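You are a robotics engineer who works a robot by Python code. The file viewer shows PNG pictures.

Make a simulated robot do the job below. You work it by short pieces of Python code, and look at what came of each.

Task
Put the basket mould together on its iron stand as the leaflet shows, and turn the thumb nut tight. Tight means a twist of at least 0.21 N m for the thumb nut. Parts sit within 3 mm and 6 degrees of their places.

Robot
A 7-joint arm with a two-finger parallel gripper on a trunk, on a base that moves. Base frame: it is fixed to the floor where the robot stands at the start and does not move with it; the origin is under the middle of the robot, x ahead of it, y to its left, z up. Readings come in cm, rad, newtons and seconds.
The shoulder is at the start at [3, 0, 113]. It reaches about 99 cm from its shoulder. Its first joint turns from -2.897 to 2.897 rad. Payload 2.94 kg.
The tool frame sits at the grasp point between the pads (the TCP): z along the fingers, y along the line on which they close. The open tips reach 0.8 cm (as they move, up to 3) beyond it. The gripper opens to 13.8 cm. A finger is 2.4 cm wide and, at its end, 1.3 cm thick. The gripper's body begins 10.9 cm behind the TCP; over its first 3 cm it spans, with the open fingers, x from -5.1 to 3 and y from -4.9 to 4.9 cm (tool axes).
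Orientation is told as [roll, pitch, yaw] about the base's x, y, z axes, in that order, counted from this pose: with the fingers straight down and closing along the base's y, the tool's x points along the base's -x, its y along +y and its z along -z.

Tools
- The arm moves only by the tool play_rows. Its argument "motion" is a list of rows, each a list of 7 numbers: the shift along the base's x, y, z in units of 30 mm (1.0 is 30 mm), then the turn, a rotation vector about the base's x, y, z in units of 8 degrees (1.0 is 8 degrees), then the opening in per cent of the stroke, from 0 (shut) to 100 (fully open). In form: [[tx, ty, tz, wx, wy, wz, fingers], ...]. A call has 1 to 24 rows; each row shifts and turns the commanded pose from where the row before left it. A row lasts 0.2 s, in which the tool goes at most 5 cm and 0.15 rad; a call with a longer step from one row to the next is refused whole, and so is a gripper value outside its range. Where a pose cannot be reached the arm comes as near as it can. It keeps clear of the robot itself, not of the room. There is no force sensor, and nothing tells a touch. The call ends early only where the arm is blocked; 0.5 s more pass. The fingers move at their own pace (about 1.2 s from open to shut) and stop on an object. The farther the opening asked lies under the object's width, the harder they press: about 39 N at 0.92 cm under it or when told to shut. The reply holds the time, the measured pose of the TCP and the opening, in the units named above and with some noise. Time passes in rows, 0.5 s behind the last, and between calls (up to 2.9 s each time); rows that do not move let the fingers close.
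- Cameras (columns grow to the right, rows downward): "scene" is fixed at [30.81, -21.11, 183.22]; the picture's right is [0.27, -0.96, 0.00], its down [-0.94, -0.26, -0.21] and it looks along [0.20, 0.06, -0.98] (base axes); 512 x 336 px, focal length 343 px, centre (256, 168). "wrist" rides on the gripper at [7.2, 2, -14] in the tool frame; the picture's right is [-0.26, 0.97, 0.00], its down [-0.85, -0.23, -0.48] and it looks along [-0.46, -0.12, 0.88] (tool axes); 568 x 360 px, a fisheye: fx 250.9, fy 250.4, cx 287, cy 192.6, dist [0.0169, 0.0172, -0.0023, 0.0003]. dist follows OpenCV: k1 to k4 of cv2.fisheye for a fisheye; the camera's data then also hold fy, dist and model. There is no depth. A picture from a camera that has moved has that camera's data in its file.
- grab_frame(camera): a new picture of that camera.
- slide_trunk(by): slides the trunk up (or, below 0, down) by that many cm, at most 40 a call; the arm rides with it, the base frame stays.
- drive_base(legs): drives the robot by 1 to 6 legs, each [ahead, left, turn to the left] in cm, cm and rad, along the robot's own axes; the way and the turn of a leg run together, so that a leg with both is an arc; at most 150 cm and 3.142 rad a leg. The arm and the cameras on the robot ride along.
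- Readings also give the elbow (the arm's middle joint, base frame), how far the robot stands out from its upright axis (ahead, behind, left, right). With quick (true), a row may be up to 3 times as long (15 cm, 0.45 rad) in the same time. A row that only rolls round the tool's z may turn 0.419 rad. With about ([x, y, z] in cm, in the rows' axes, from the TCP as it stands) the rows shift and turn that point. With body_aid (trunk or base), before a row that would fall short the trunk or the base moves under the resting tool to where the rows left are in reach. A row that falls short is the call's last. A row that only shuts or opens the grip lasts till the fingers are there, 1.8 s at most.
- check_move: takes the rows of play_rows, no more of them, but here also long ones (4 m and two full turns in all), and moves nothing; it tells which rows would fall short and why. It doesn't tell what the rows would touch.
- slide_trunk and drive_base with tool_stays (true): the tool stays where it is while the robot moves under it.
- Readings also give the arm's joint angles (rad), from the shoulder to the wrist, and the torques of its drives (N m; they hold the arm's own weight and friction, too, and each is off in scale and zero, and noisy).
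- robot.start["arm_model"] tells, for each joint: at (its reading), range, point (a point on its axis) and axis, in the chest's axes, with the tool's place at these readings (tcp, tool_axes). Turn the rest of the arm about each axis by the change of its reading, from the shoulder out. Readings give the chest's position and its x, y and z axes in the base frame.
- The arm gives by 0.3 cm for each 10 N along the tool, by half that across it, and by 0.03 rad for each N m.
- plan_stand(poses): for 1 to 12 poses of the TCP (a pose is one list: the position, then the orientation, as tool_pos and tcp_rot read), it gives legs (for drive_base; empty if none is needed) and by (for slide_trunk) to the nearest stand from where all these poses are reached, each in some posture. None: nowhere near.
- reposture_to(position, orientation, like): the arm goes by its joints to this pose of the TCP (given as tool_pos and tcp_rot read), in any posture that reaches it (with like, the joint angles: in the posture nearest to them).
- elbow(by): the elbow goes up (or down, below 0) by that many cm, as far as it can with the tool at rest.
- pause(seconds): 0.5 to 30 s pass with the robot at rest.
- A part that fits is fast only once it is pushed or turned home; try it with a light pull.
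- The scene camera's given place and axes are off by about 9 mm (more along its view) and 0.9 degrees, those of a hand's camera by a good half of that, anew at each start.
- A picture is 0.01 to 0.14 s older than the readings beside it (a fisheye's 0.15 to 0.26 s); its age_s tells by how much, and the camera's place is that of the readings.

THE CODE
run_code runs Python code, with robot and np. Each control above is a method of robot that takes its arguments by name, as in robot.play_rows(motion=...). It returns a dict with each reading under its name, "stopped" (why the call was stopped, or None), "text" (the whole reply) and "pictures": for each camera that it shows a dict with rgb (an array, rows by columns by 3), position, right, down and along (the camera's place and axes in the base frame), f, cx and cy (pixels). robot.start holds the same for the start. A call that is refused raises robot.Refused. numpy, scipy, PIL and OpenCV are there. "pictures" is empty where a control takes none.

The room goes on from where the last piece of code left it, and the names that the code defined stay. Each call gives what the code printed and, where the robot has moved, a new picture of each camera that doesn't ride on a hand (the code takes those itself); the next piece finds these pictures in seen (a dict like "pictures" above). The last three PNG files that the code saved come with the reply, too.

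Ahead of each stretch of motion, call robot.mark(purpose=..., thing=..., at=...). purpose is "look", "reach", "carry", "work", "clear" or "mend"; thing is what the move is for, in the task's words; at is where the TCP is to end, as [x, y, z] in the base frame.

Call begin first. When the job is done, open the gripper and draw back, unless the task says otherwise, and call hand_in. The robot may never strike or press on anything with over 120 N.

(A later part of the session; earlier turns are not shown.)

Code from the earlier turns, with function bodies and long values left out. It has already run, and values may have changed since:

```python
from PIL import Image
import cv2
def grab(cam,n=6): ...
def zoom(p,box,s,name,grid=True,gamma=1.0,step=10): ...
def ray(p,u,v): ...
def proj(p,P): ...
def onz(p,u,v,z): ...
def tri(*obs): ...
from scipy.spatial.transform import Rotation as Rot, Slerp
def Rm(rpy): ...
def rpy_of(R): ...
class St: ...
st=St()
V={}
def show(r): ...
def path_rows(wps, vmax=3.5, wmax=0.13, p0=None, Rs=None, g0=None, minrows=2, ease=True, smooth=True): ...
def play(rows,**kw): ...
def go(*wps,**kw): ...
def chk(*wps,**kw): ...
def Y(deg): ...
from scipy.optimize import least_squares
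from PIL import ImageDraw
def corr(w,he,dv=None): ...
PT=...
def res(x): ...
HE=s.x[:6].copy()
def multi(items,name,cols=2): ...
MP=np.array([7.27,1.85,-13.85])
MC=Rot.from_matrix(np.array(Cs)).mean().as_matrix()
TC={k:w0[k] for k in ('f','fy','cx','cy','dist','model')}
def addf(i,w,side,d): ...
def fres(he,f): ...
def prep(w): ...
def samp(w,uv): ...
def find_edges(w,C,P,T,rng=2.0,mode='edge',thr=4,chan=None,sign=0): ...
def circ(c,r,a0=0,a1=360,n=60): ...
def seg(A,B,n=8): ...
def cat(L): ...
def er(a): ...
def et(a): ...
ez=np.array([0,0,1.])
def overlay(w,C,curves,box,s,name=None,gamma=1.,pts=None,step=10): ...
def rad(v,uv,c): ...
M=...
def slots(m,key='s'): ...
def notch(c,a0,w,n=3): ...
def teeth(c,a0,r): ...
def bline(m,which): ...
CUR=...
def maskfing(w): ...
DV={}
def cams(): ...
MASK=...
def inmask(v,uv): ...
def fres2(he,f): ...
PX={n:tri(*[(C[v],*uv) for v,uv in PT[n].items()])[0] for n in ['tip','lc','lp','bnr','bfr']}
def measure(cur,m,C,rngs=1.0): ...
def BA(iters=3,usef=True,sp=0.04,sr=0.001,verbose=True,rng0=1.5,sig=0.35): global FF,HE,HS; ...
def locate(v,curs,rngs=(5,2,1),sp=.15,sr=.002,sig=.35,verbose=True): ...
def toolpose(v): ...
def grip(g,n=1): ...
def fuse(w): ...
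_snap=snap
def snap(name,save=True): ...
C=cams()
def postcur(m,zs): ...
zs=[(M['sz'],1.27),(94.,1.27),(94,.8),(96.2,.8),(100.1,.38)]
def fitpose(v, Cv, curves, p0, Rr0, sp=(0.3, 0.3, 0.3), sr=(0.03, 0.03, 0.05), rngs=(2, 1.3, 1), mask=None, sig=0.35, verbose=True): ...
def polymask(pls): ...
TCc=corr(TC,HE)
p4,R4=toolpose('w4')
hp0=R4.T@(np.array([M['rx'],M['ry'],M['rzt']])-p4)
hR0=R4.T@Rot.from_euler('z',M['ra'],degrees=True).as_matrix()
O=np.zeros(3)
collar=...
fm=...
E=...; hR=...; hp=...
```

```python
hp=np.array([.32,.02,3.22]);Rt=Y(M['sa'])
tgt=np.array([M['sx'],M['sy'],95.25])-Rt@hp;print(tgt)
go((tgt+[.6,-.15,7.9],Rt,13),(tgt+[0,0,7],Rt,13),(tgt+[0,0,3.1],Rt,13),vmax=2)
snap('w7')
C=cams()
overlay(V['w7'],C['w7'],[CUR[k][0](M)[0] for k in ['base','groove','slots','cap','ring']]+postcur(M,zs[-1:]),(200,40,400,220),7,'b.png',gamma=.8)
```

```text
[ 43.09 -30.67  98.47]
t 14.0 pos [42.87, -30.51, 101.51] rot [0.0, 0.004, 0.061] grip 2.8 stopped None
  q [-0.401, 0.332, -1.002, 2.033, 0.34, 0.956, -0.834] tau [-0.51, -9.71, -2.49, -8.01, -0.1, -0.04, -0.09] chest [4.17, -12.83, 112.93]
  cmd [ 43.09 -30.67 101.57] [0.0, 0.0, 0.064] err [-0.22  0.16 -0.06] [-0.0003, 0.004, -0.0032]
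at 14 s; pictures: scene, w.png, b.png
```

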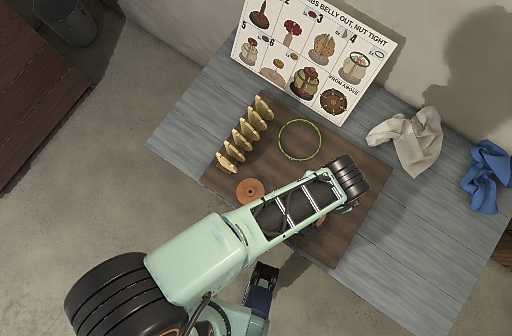

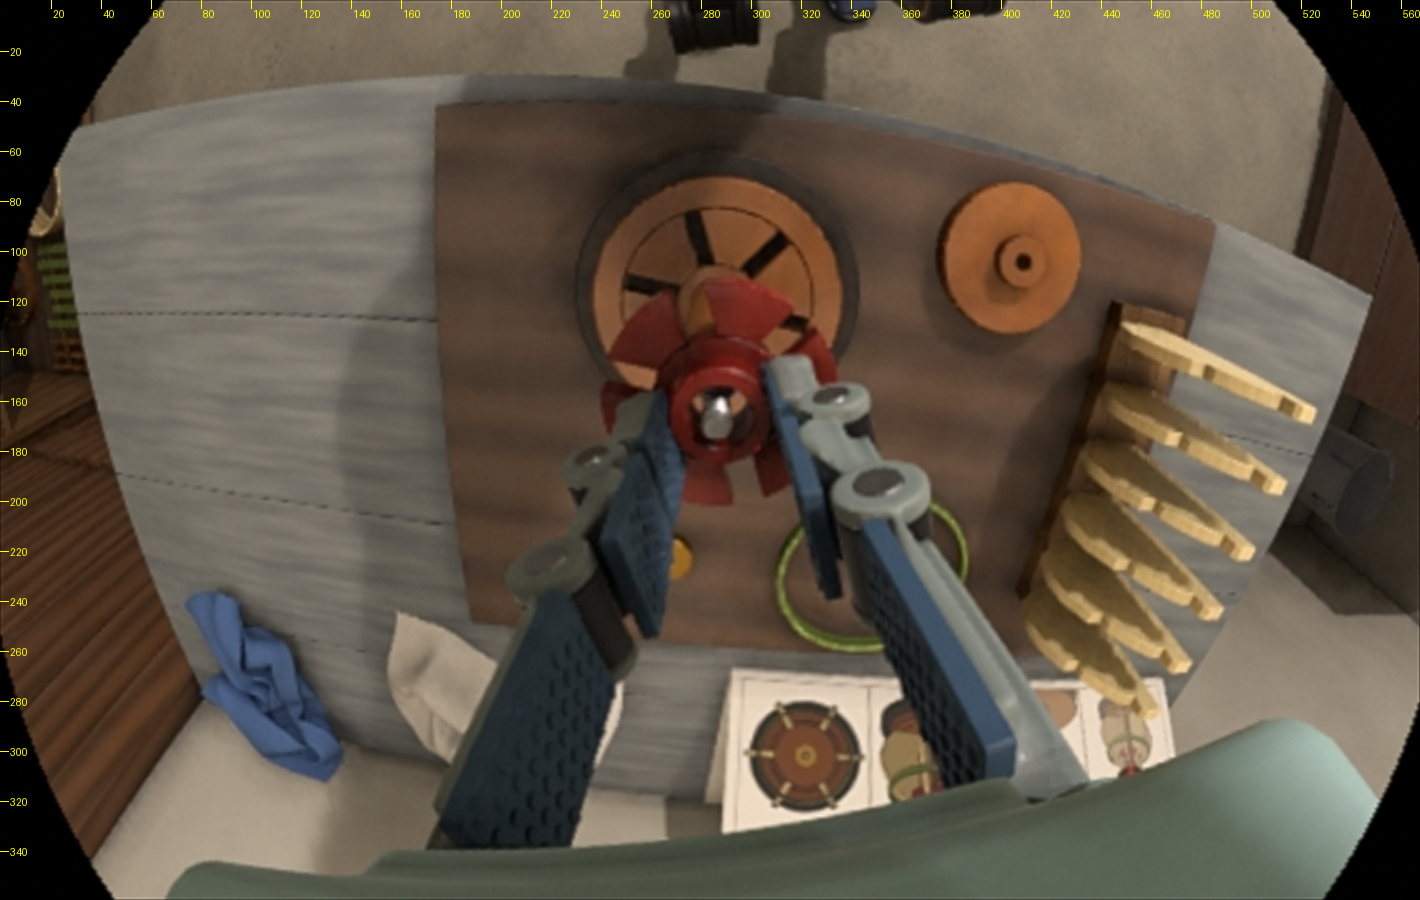

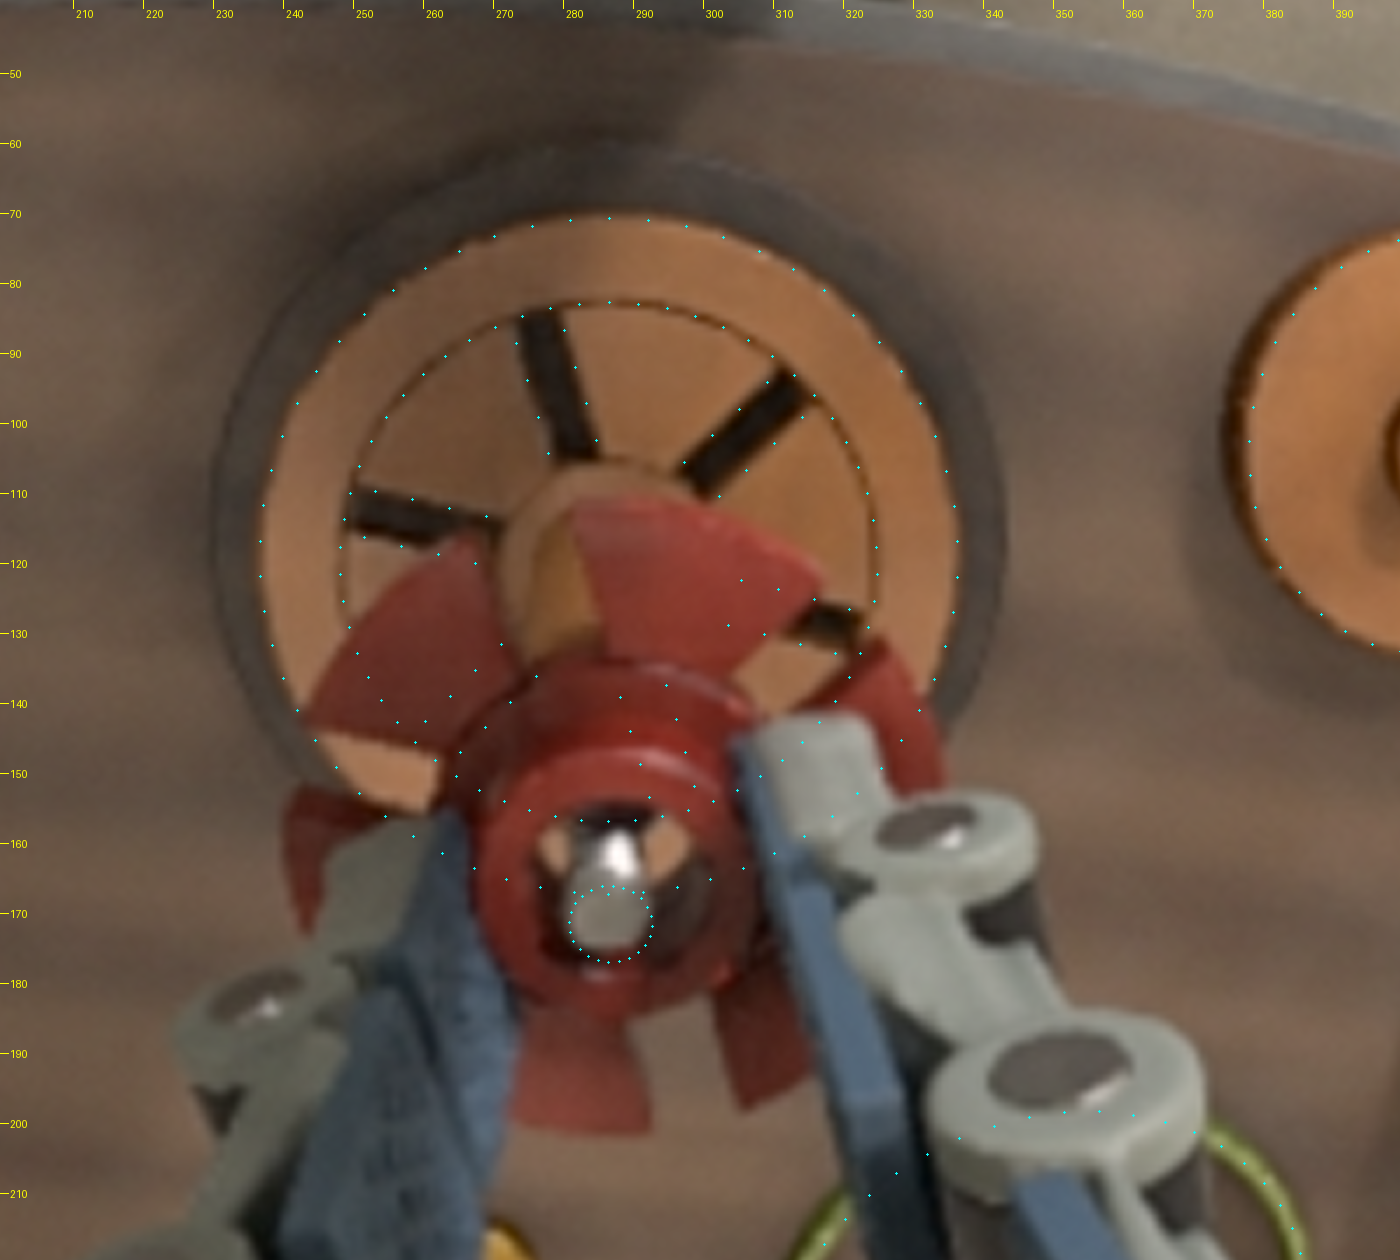

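```python
MASK['w7']=MASK['w6']
PT['tip']['w7']=(286.7,170.8)
for k in['base','groove','slots','cap','chole','ring']: CUR[k][2].append('w7')
locate('w7',['base','groove','slots','cap','ring'],rngs=(2,1),sp=.08,sr=.0015)
BA(1,sp=.08,sr=.0015,rng0=1,verbose=False)
print({k:round(M[k],2) for k in('sx','sy','sz','sa')},PX['tip'])
for v in ['w2','w3','w4','w6','w7']:
    p,R=toolpose(v);print(v,'vis-cmd',p-V[v]['cp'],'vis-read',p-V[v]['tp'],np.round(rpy_of(R),4).tolist())
c=p+R@hp;print('collar centre',c,'off',c[:2]-[M['sx'],M['sy']])
```

```text
w7 dv [ 0.02 -0.01  0.15] [ 0.35 -0.08 -0.46] n 136 med px 0.1276823930680662
{'sx': 42.78, 'sy': -30.67, 'sz': 84.29, 'sa': 3.71} [ 42.78 -30.7  100.03]
w2 vis-cmd [0.06 0.05 0.02] vis-read [-0.08 -0.03  0.01] [-0.0033, 0.0027, 0.173]
w3 vis-cmd [-0.08  0.01 -0.07] vis-read [-0.06  0.04 -0.03] [0.0019, 0.0009, -0.2614]
w4 vis-cmd [0.15 0.07 0.12] vis-read [ 0.03  0.   -0.02] [0.0053, -0.0021, -0.2925]
w6 vis-cmd [ 0.13 -0.06  0.34] vis-read [ 0.01 -0.05 -0.01] [0.0002, 0.0033, 0.0594]
w7 vis-cmd [-0.11  0.08  0.05] vis-read [ 0.12 -0.08  0.11] [0.0012, 0.0017, 0.0599]
collar centre [ 42.66 -30.59  98.4 ] off [-0.11  0.08]
at 14 s; pictures: none, as the robot has not moved
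```

```python
robot.mark(purpose='work',thing='red notched collar',at=[43.2,-30.75,98.2])
t2=tgt+[.1,-.07,0]
go((t2+[0,0,2.7],Y(3.8),13),(t2+[0,0,-.25],Y(3.8),13),vmax=0.9)
def report(v,curs=('base','groove','slots','cap','ring'),mask='w6',rngs=(2,1)):
    if mask is not None: MASK[v]=MASK[mask] if isinstance(mask,str) else mask
    locate(v,curs,rngs=rngs,sp=.08,sr=.0015)
    p,R=toolpose(v);print(v,'vis',p,'vis-cmd',p-V[v]['cp'],np.round(rpy_of(R),4).tolist());return p,R
snap('w8');p,R=report('w8');print('collar',p+R@hp)
hp8,hR8,E=fitpose('w8',TCc,collar,hp0,hR0,mask=fm);print(hp8)
zoom(V['w8'],(200,60,400,230),7,'b.png',gamma=.8)
```

```text
t 15.4 pos [43.05, -30.6, 98.28] rot [0.001, 0.005, 0.07] grip 2.8 stopped None
  q [-0.337, 0.394, -0.941, 2.066, 0.41, 0.881, -0.901] tau [-0.78, -10.55, -1.8, -8.5, 0.58, -0.41, -0.15] chest [4.15, -12.83, 112.93]
  cmd [ 43.19 -30.74  98.22] [0.0, 0.0, 0.066] err [-0.14  0.14  0.06] [0.0007, 0.0051, 0.0037]
w8 dv [ 0.05 -0.04  0.28] [ 1.03 -0.15  0.02] n 147 med px 0.11563670246913117
w8 vis [ 43.11 -30.66  98.55] vis-cmd [-0.09  0.08  0.33] [0.0014, 0.0052, 0.0688]
collar [ 42.77 -30.66  95.33]
fit dx [0.04 0.07 0.08] [ 0.33  1.   -0.06] sd [0.02 0.01 0.05] [0.45 0.38 0.17] n 48 med 0.13
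[0.29 0.01 3.3 ]
at 15 s; pictures: scene, w.png, b.png
```

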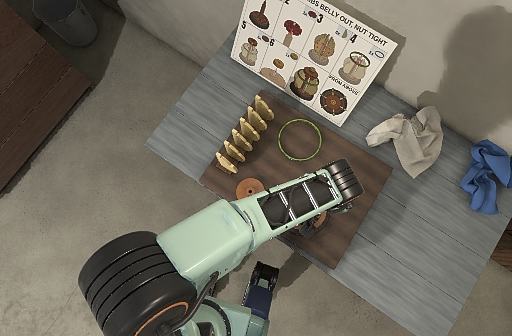

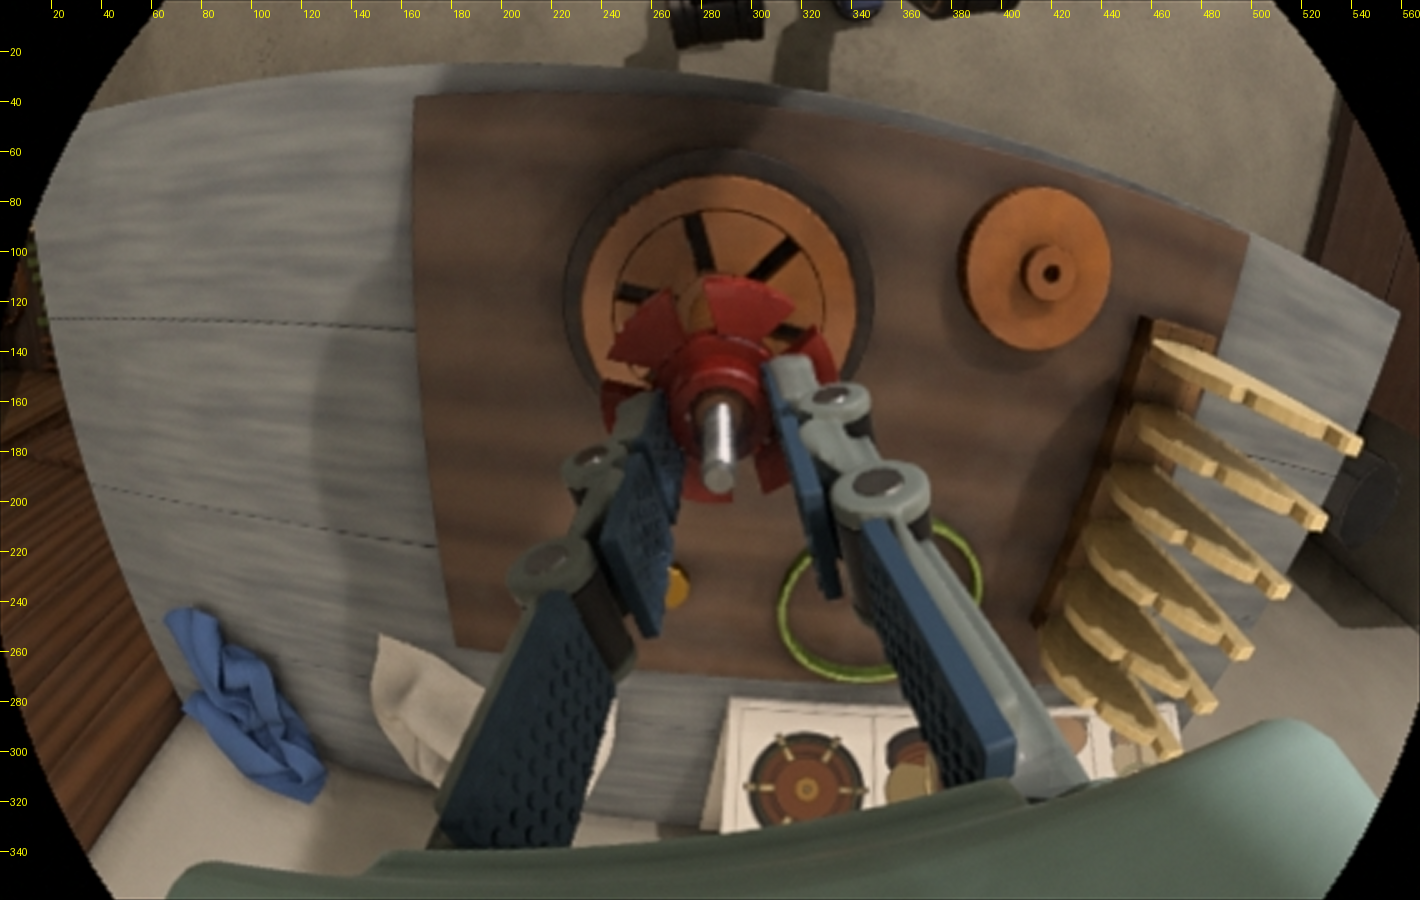

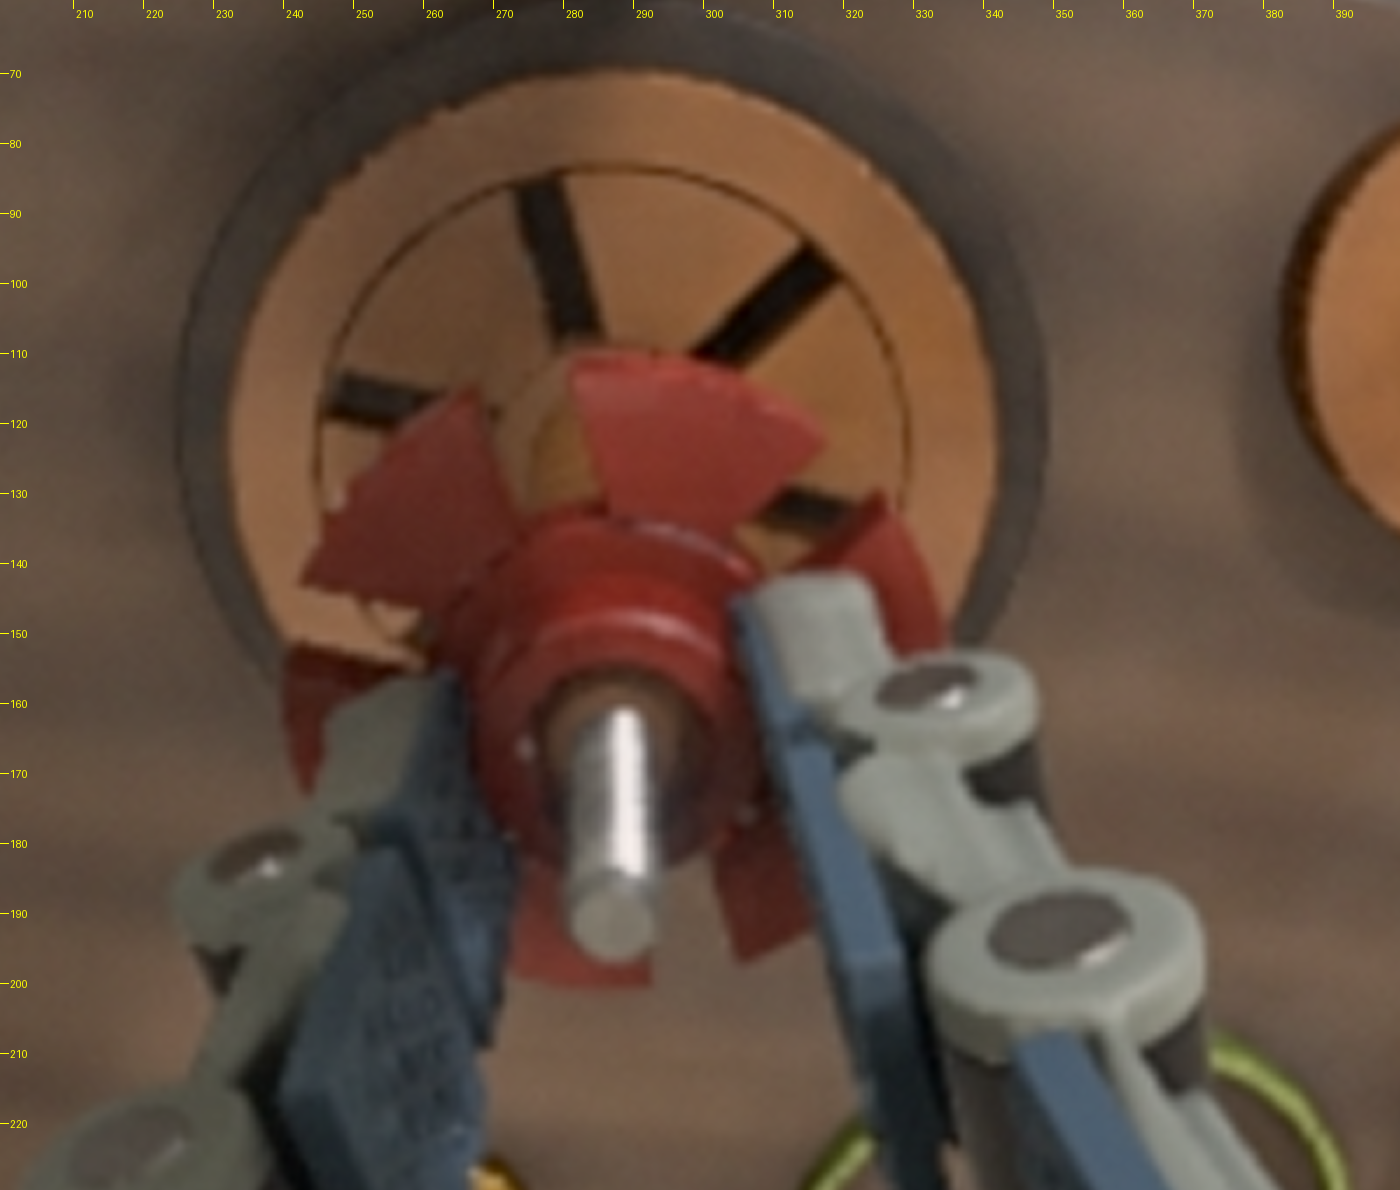

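```python
snap('w8b',False);p,R=report('w8b');print(V['w8b']['pos0'],V['w8']['pos0'],V['w8b']['age_s'],np.abs(V['w8b']['rgb']-V['w8']['rgb']).mean())
go((st.p+[-.03,.02,-.4],None,13),vmax=0.4)
snap('w9');p,R=report('w9');print('collar',p+R@hp)
hp8,hR8,E=fitpose('w9',TCc,collar,hp0,hR0,mask=fm);print(hp8)
zoom(V['w9'],(200,60,400,230),7,'b.png',gamma=.8)
```

```text
w8b dv [ 0.05 -0.04  0.28] [ 1.02 -0.07 -0.06] n 147 med px 0.11434686216313679
w8b vis [ 43.11 -30.66  98.55] vis-cmd [-0.09  0.08  0.33] [0.0014, 0.0053, 0.0688]
[ 35.77 -29.31 112.15] [ 35.77 -29.31 112.15] 0.233 4.609154929577465
t 16.1 pos [43.19, -30.69, 98.17] rot [0.001, 0.003, 0.07] grip 2.8 stopped None
  q [-0.333, 0.396, -0.937, 2.068, 0.414, 0.878, -0.904] tau [-0.29, -8.49, -1.17, -7.32, 0.63, -0.68, -0.17] chest [4.12, -12.82, 112.94]
  cmd [ 43.16 -30.72  97.82] [0.0, 0.0, 0.066] err [0.03 0.03 0.35] [0.0008, 0.0031, 0.0037]
w9 dv [-0.   -0.02  0.05] [0.06 1.12 0.45] n 148 med px 0.12644283875189044
w9 vis [ 43.1  -30.66  98.22] vis-cmd [-0.06  0.06  0.4 ] [0.0003, 0.0049, 0.0685]
collar [ 42.77 -30.66  95.  ]
fit dx [0.06 0.06 0.1 ] [-0.75 -0.35 -0.17] sd [0.02 0.01 0.05] [0.53 0.49 0.2 ] n 48 med 0.26
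[0.31 0.   3.32]
at 16 s; pictures: scene, w.png, b.png
```

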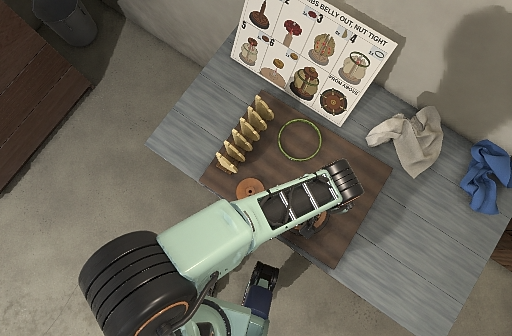

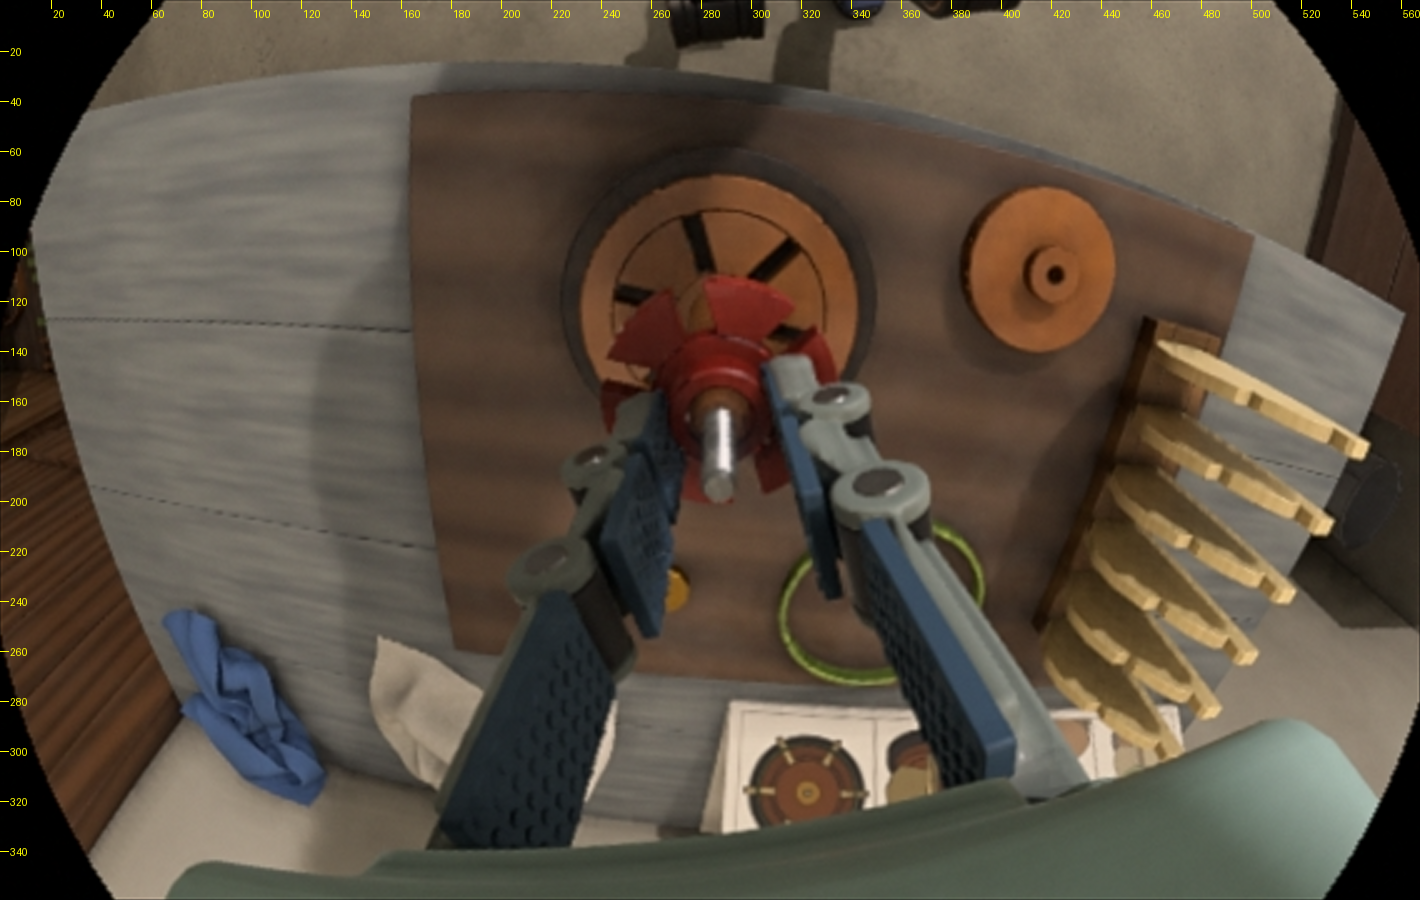

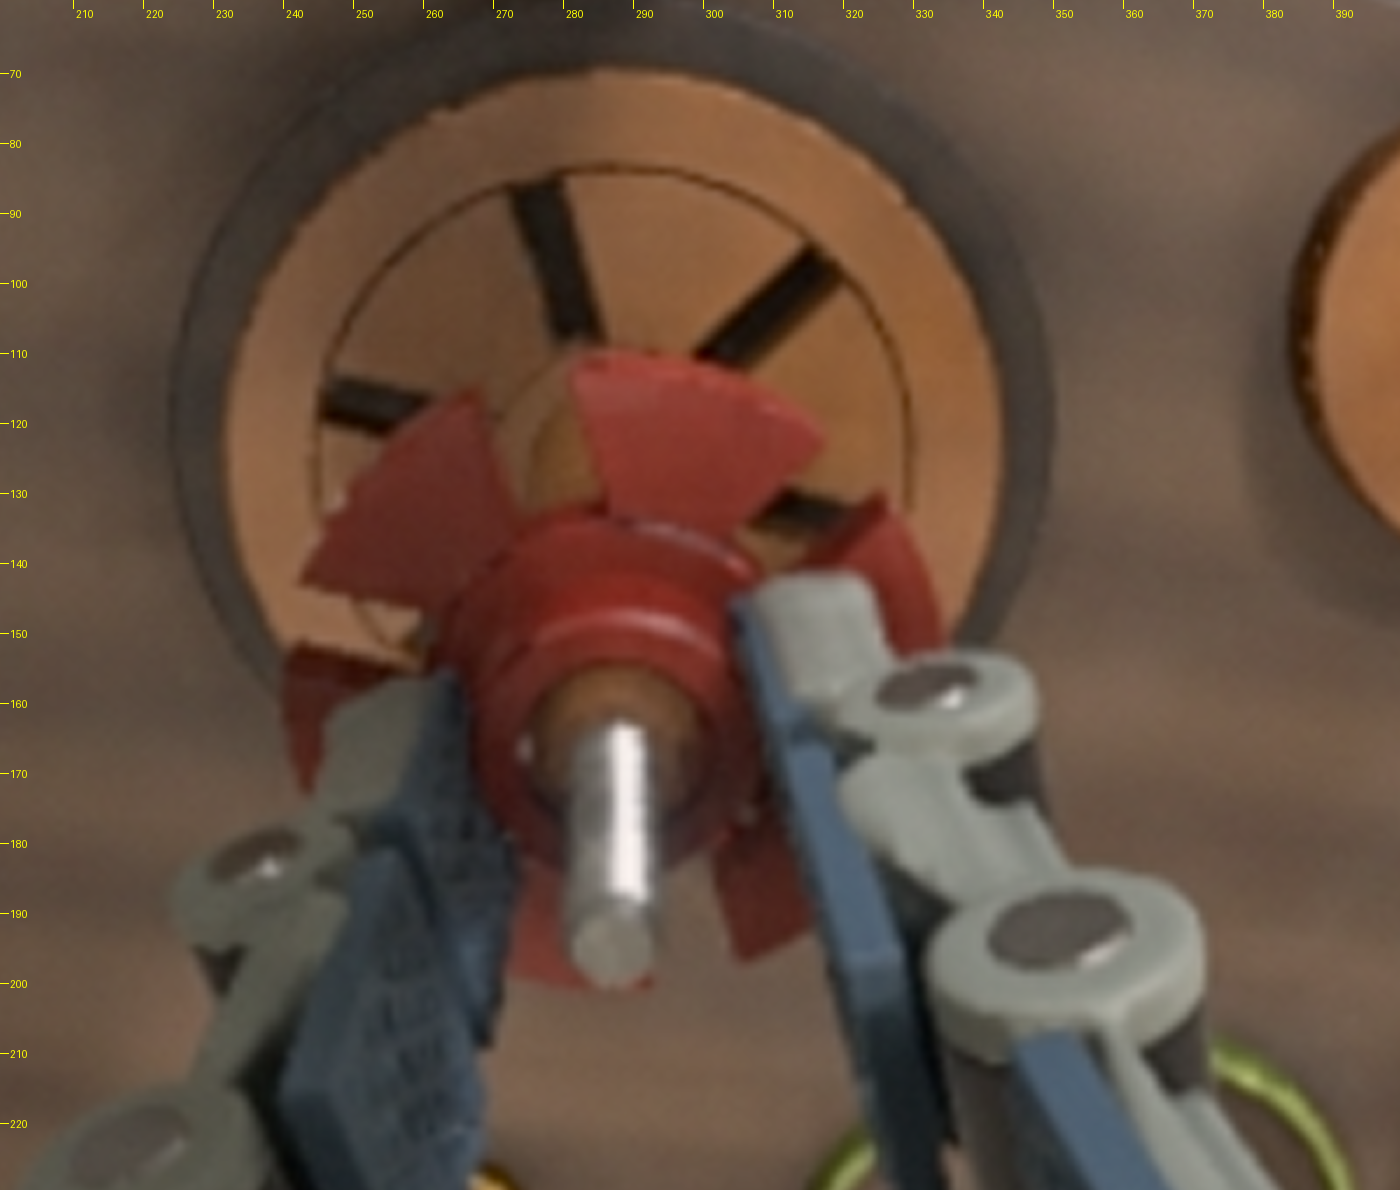

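```python
rows=path_rows([(st.p+[0,0,-.35],None,13)],vmax=0.4)+[[0,0,0,0,0,0,13]]
play(rows)
snap('w10');p,R=report('w10');print('collar',p+R@hp)
hp8,hR8,E=fitpose('w10',TCc,collar,hp0,hR0,mask=fm);print(hp8)
zoom(V['w10'],(200,60,400,230),7,'b.png',gamma=.8)
C=cams()
zoom(V['w7'],(395,110,540,300),7,'a.png')
```

```text
t 17.1 pos [42.96, -30.74, 98.08] rot [0.001, 0.003, 0.07] grip 2.8 stopped None
  q [-0.33, 0.401, -0.934, 2.068, 0.417, 0.876, -0.906] tau [-0.15, -6.04, -0.33, -5.31, 0.68, -0.95, -0.19] chest [3.96, -12.85, 113.03]
  cmd [ 43.16 -30.72  97.47] [0.0, 0.0, 0.066] err [-0.2  -0.02  0.61] [0.0008, 0.0031, 0.0037]
w10 dv [0.04 0.03 0.03] [ 0.2   0.54 -0.21] n 148 med px 0.12022632332043763
w10 vis [ 43.12 -30.67  98.13] vis-cmd [-0.05  0.05  0.66] [0.0007, 0.0036, 0.068]
collar [ 42.78 -30.67  94.91]
fit dx [0.06 0.07 0.03] [ 0.45 -1.83 -0.13] sd [0.02 0.01 0.05] [0.57 0.47 0.18] n 49 med 0.22
[0.31 0.01 3.25]
at 17 s; pictures: scene, w.png, b.png, a.png
```

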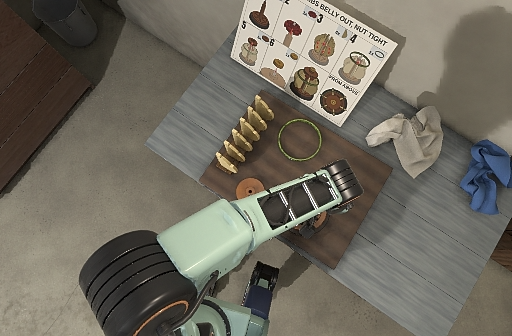

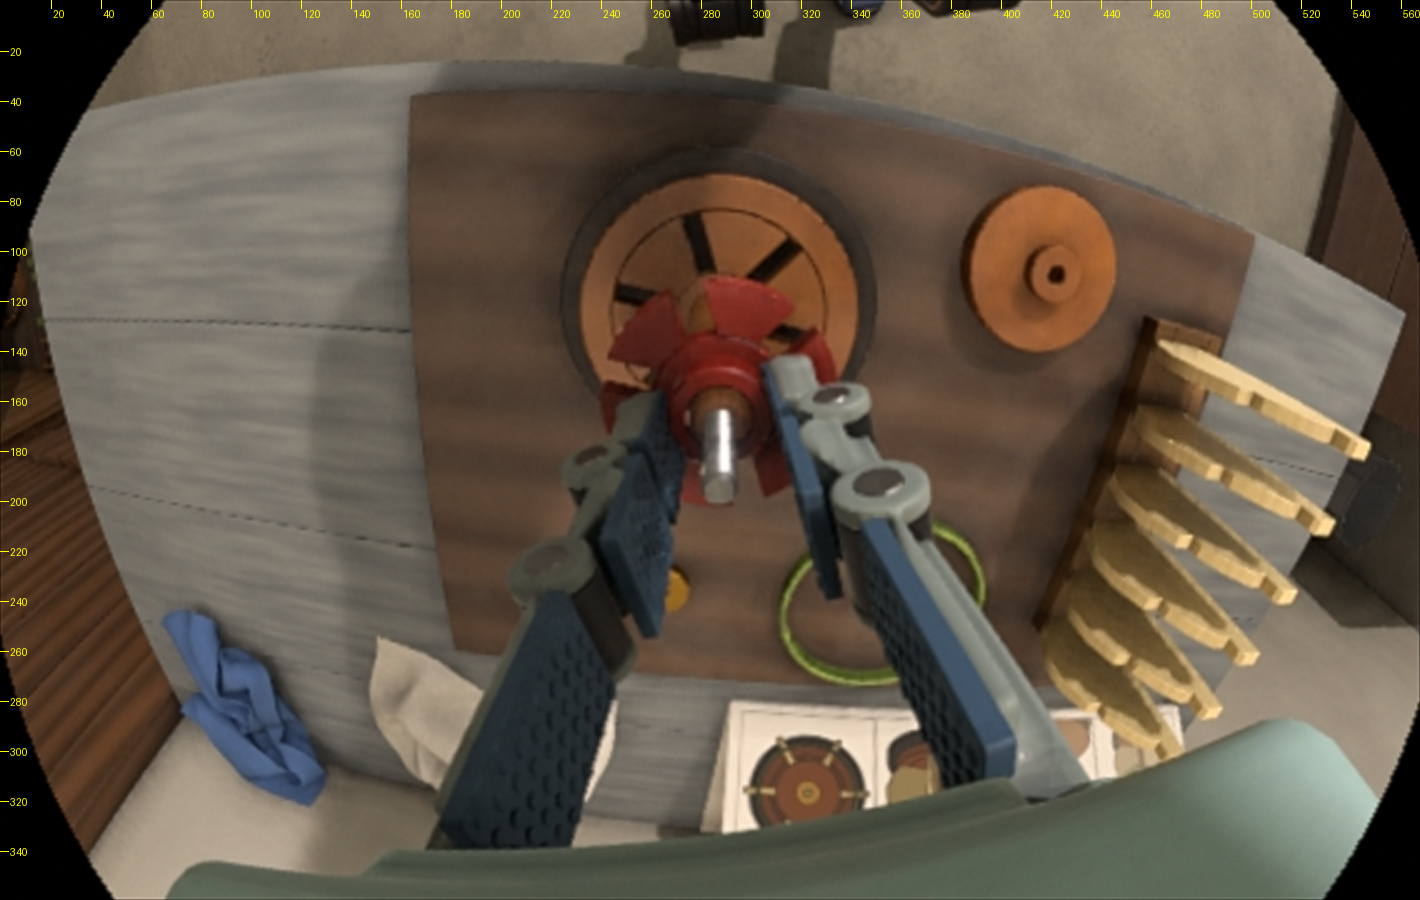

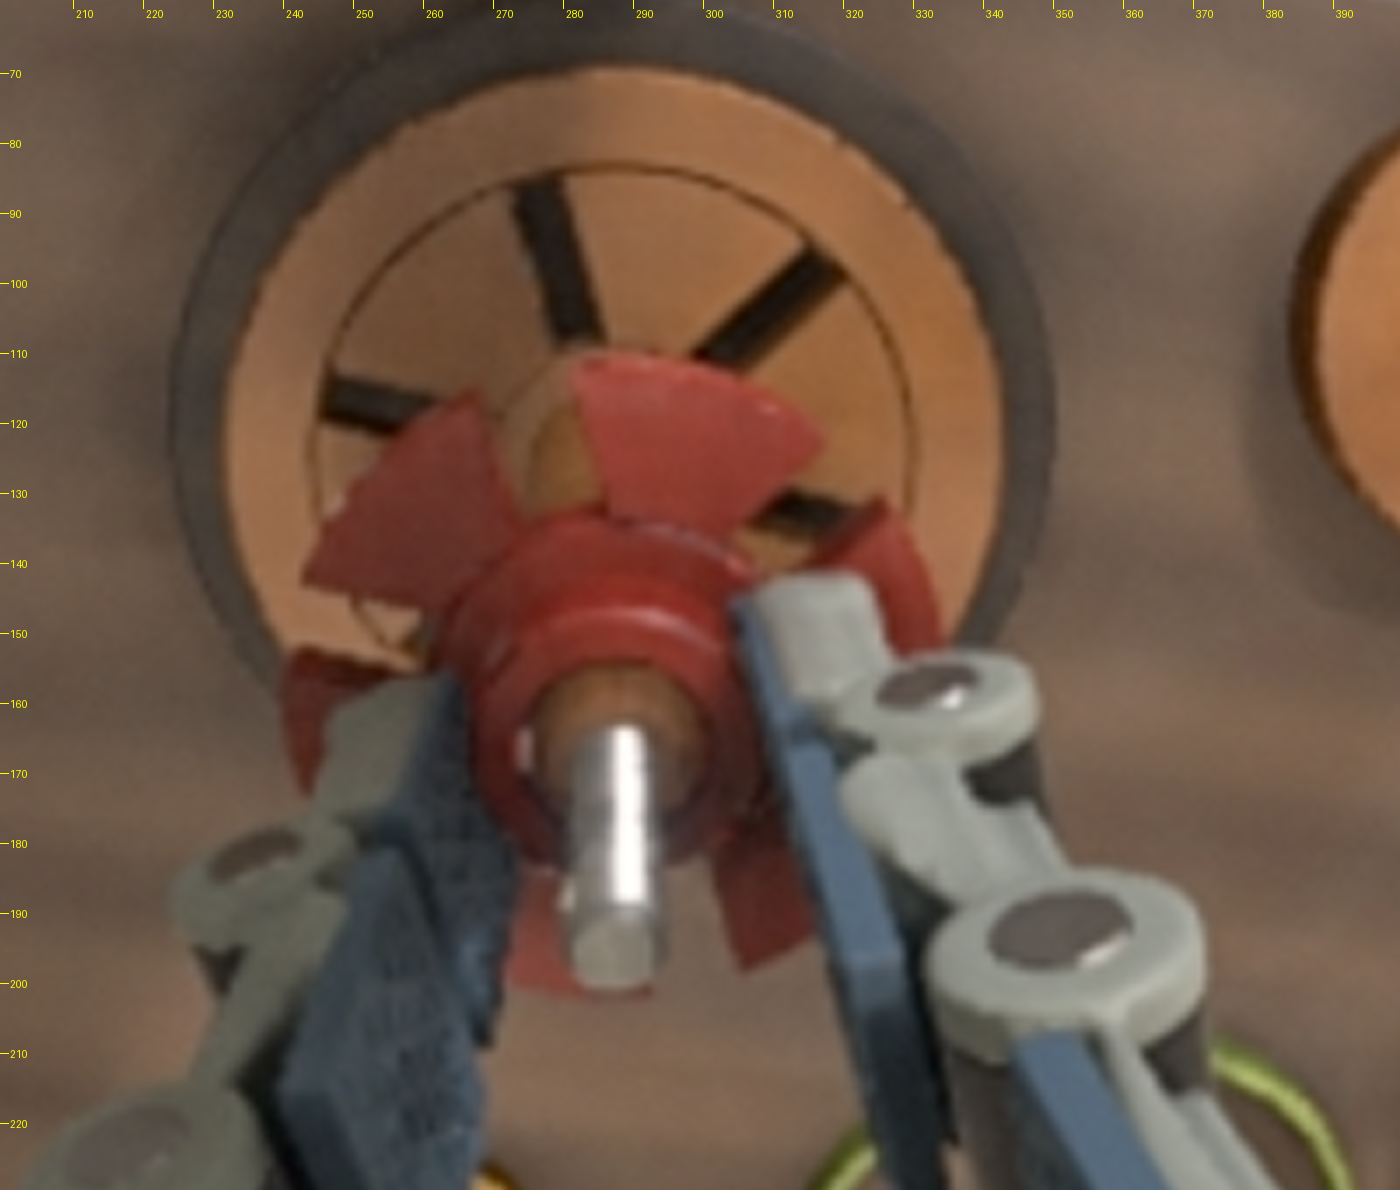

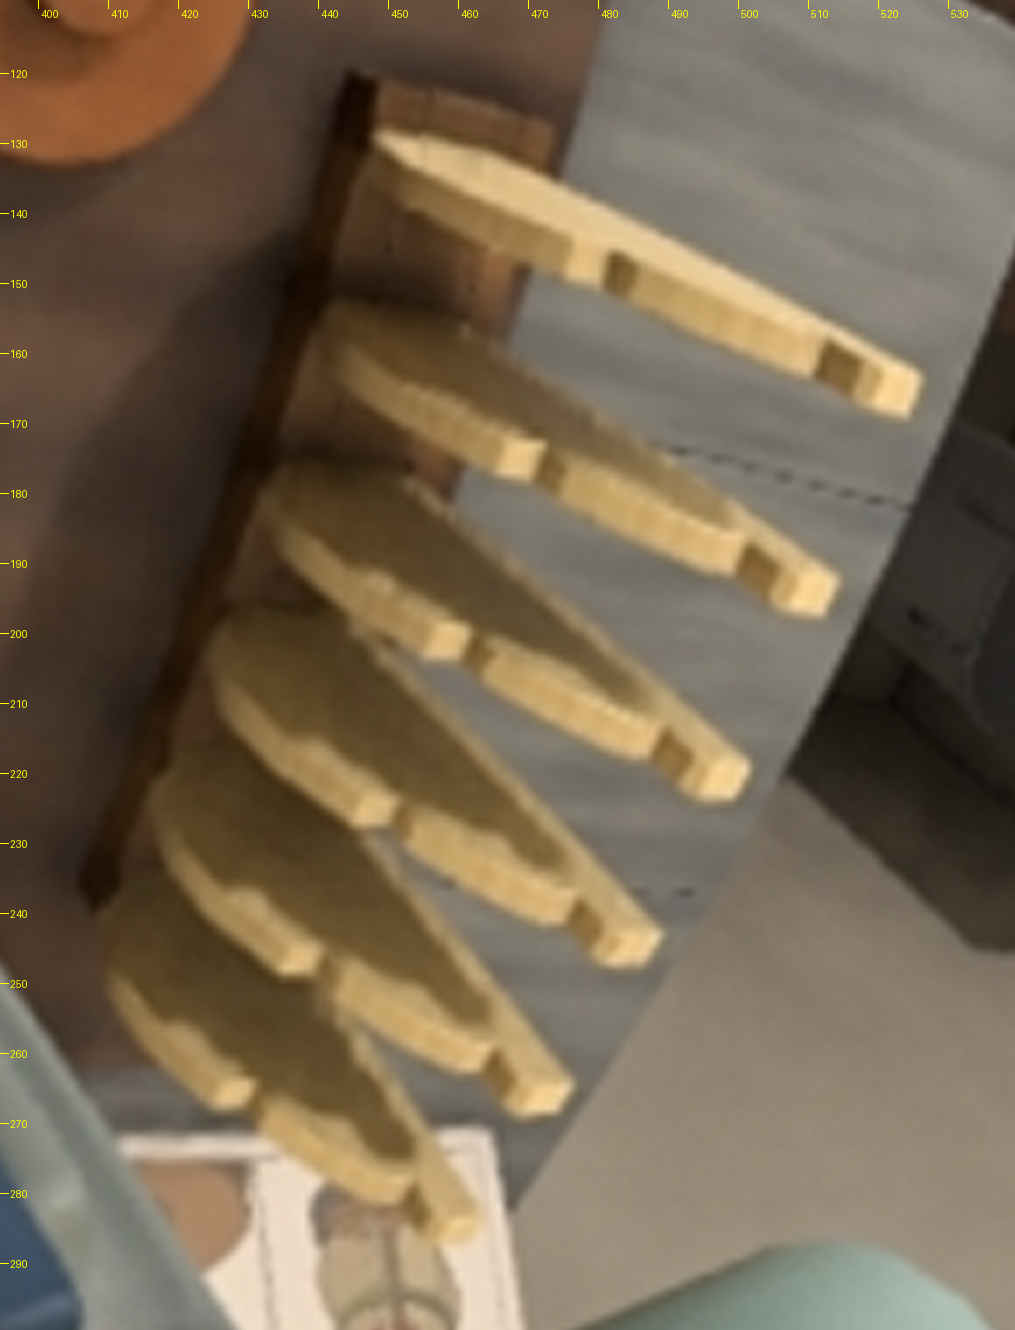

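```python
C=cams()
t7=[(523,165.7),(511,194.3),(498.3,220.7),(485.7,244.5),(472.7,265.7),(460,284.3)]
t0=[(445.5,248),(439,261),(433,273),(427,284),(421,294.5),(415.5,304)]
tS=[(217.2,153.5),(225.3,142),(233.3,130.3),(241,119),(249,107.5),(256.5,96.5)]
RT=[]
for a,b,c in zip(t7,t0,tS):
    X,e=tri((C['w7'],*a),(C['w0'],*b),(C['S0'],*c));RT.append(X);print(X,e)
RT=np.array(RT);d=np.polyfit(range(6),RT,1);print(d,np.degrees(np.arctan2(d[0,1],d[0,0])),np.linalg.norm(d[0]))
def rectify(v,O,ax,ay,xr,yr,s=50,gamma=.8,Cv=None,name=None,pts=()):
    Cv=Cv or cams()[v]
    xs=np.arange(xr[0],xr[1],1/s);ys=np.arange(yr[1],yr[0],-1/s)
    P=O+xs[None,:,None]*ax+ys[:,None,None]*ay
    uv=proj(Cv,P.reshape(-1,3)).reshape(len(ys),len(xs),2).astype(np.float32)
    o=cv2.remap((255*(V[v]['rgb']/255)**gamma).astype(np.float32),uv[...,0],uv[...,1],cv2.INTER_CUBIC)
    im=Image.fromarray(np.clip(o,0,255).astype(np.uint8));d=ImageDraw.Draw(im)
    for x in range(int(np.ceil(xr[0])),int(np.ceil(xr[1]))):
        d.text(((x-xr[0])*s+2,2),str(x),fill=(255,255,0))
        for y in range(int(np.ceil(yr[0])),int(np.ceil(yr[1]))):
            X,Yy=(x-xr[0])*s,(yr[1]-y)*s;d.ellipse([X-1,Yy-1,X+1,Yy+1],fill=(255,0,0))
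    for y in range(int(np.ceil(yr[0])),int(np.ceil(yr[1]))): d.text((2,(yr[1]-y)*s),str(y),fill=(255,255,0))
    for x,y in pts:
        X,Yy=(x-xr[0])*s,(yr[1]-y)*s;d.ellipse([X-2,Yy-2,X+2,Yy+2],fill=(0,255,255))
    if name: im.save(name)
    return im
ua=np.degrees(np.arctan2(d[0,1],d[0,0]));U=er(ua);B=-et(ua)
O0=np.r_[RT[0,:2],0]-0.37*U;O5=np.r_[RT[5,:2],0]-0.37*U
multi([rectify('w0',O0,B,ez,(-2,7),(80,97.5),60),rectify('w8',O5,B,ez,(-2,7),(80,97.5),60),rectify('w10',np.r_[RT[2,:2],0]-0.37*U,B,ez,(-2,7),(80,97.5),60)],'a.png',cols=3)
```

```text
[49.22 -3.95 95.03] [0.14, 0.17, 0.06]
[52.82 -5.12 95.03] [0.16, 0.2, 0.06]
[56.51 -6.23 94.99] [0.16, 0.19, 0.05]
[60.14 -7.36 94.99] [0.18, 0.24, 0.07]
[63.87 -8.54 94.96] [0.18, 0.26, 0.09]
[67.53 -9.7  94.92] [0.13, 0.26, 0.14]
[[ 3.67 -1.15 -0.02]
 [49.18 -3.95 95.04]] -17.37897476840821 3.8420566787167565
at 17 s; pictures: a.png
```

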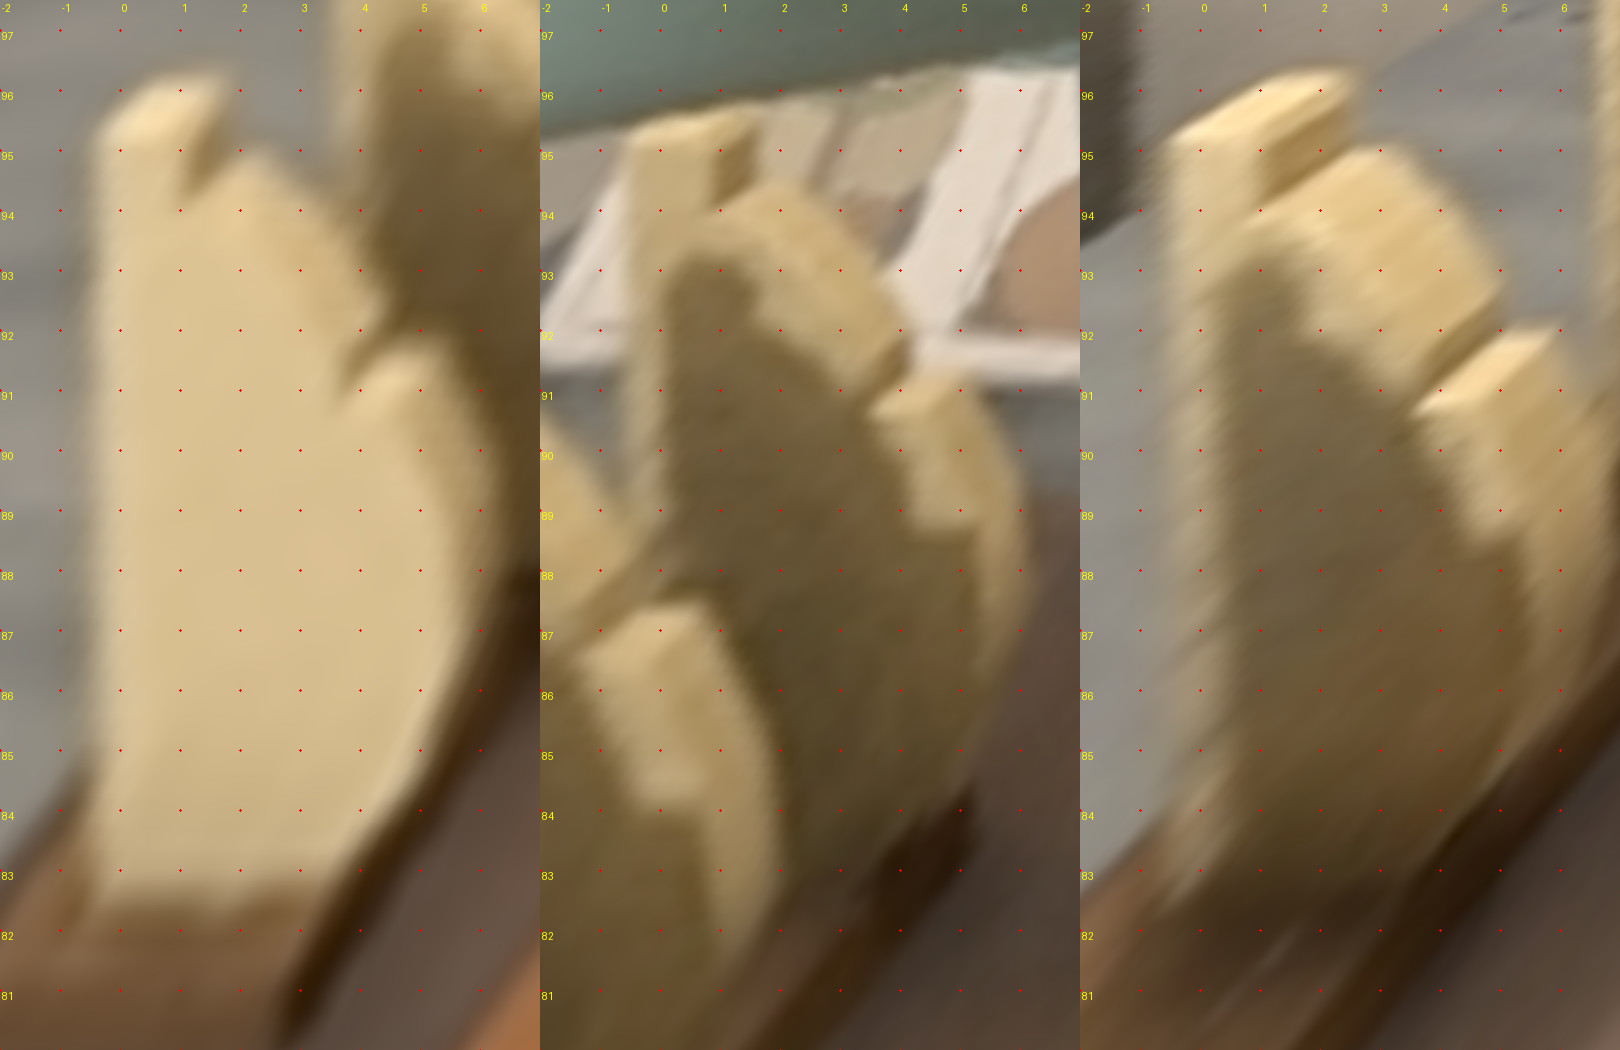

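```python
rows=path_rows([(st.p+[0,0,1.0],None,13)],vmax=0.6,minrows=2,ease=False)+[[0,0,0,0,0,0,13]]
play(rows)
snap('w11');p,R=report('w11');print('collar',p+R@hp)
hp8,hR8,E=fitpose('w11',TCc,collar,hp0,hR0,mask=fm);print(hp8)
def onx(v,uv,x):
    o,d=ray(TCc,*uv);return o+d*(x-o[0])/d[0]
for uv in [(304,145),(324,141),(318,158),(348,158),(333,152),(333,166),(332,198),(372,198),(352,184)]: print(uv,onx('w11',uv,1.2))
zoom(V['w11'],(200,60,400,230),7,'b.png',gamma=.8)
```

```text
t 18.0 pos [43.18, -30.67, 98.37] rot [0.002, 0.003, 0.07] grip 2.8 stopped None
  q [-0.351, 0.396, -0.956, 2.068, 0.419, 0.885, -0.908] tau [-0.94, -11.35, -2.11, -9.32, 0.84, -0.25, -0.16] chest [4.18, -12.86, 112.98]
  cmd [ 43.16 -30.72  98.47] [0.0, 0.0, 0.066] err [ 0.02  0.05 -0.1 ] [0.0018, 0.0031, 0.0037]
w11 dv [ 0.02 -0.03  0.01] [-0.13  2.43 -0.39] n 147 med px 0.13644183381425826
w11 vis [ 43.14 -30.66  98.43] vis-cmd [-0.03  0.06 -0.04] [0.0005, 0.005, 0.0683]
collar [ 42.8  -30.66  95.21]
fit dx [ 0.06  0.07 -0.03] [ 0.31 -1.49 -0.1 ] sd [0.02 0.01 0.05] [0.52 0.4  0.18] n 49 med 0.2
[0.31 0.01 3.19]
(304, 145) [1.2  1.4  2.81]
(324, 141) [1.2  2.76 2.61]
(318, 158) [ 1.2   2.02 -0.14]
(348, 158) [ 1.2   3.54 -1.16]
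(333, 152) [1.2  2.95 0.22]
(333, 166) [ 1.2   2.62 -1.72]
(332, 198) [ 1.2   2.06 -4.74]
(372, 198) [ 1.2   3.52 -5.44]
(352, 184) [ 1.2   3.06 -4.01]
at 18 s; pictures: scene, w.png, b.png
```

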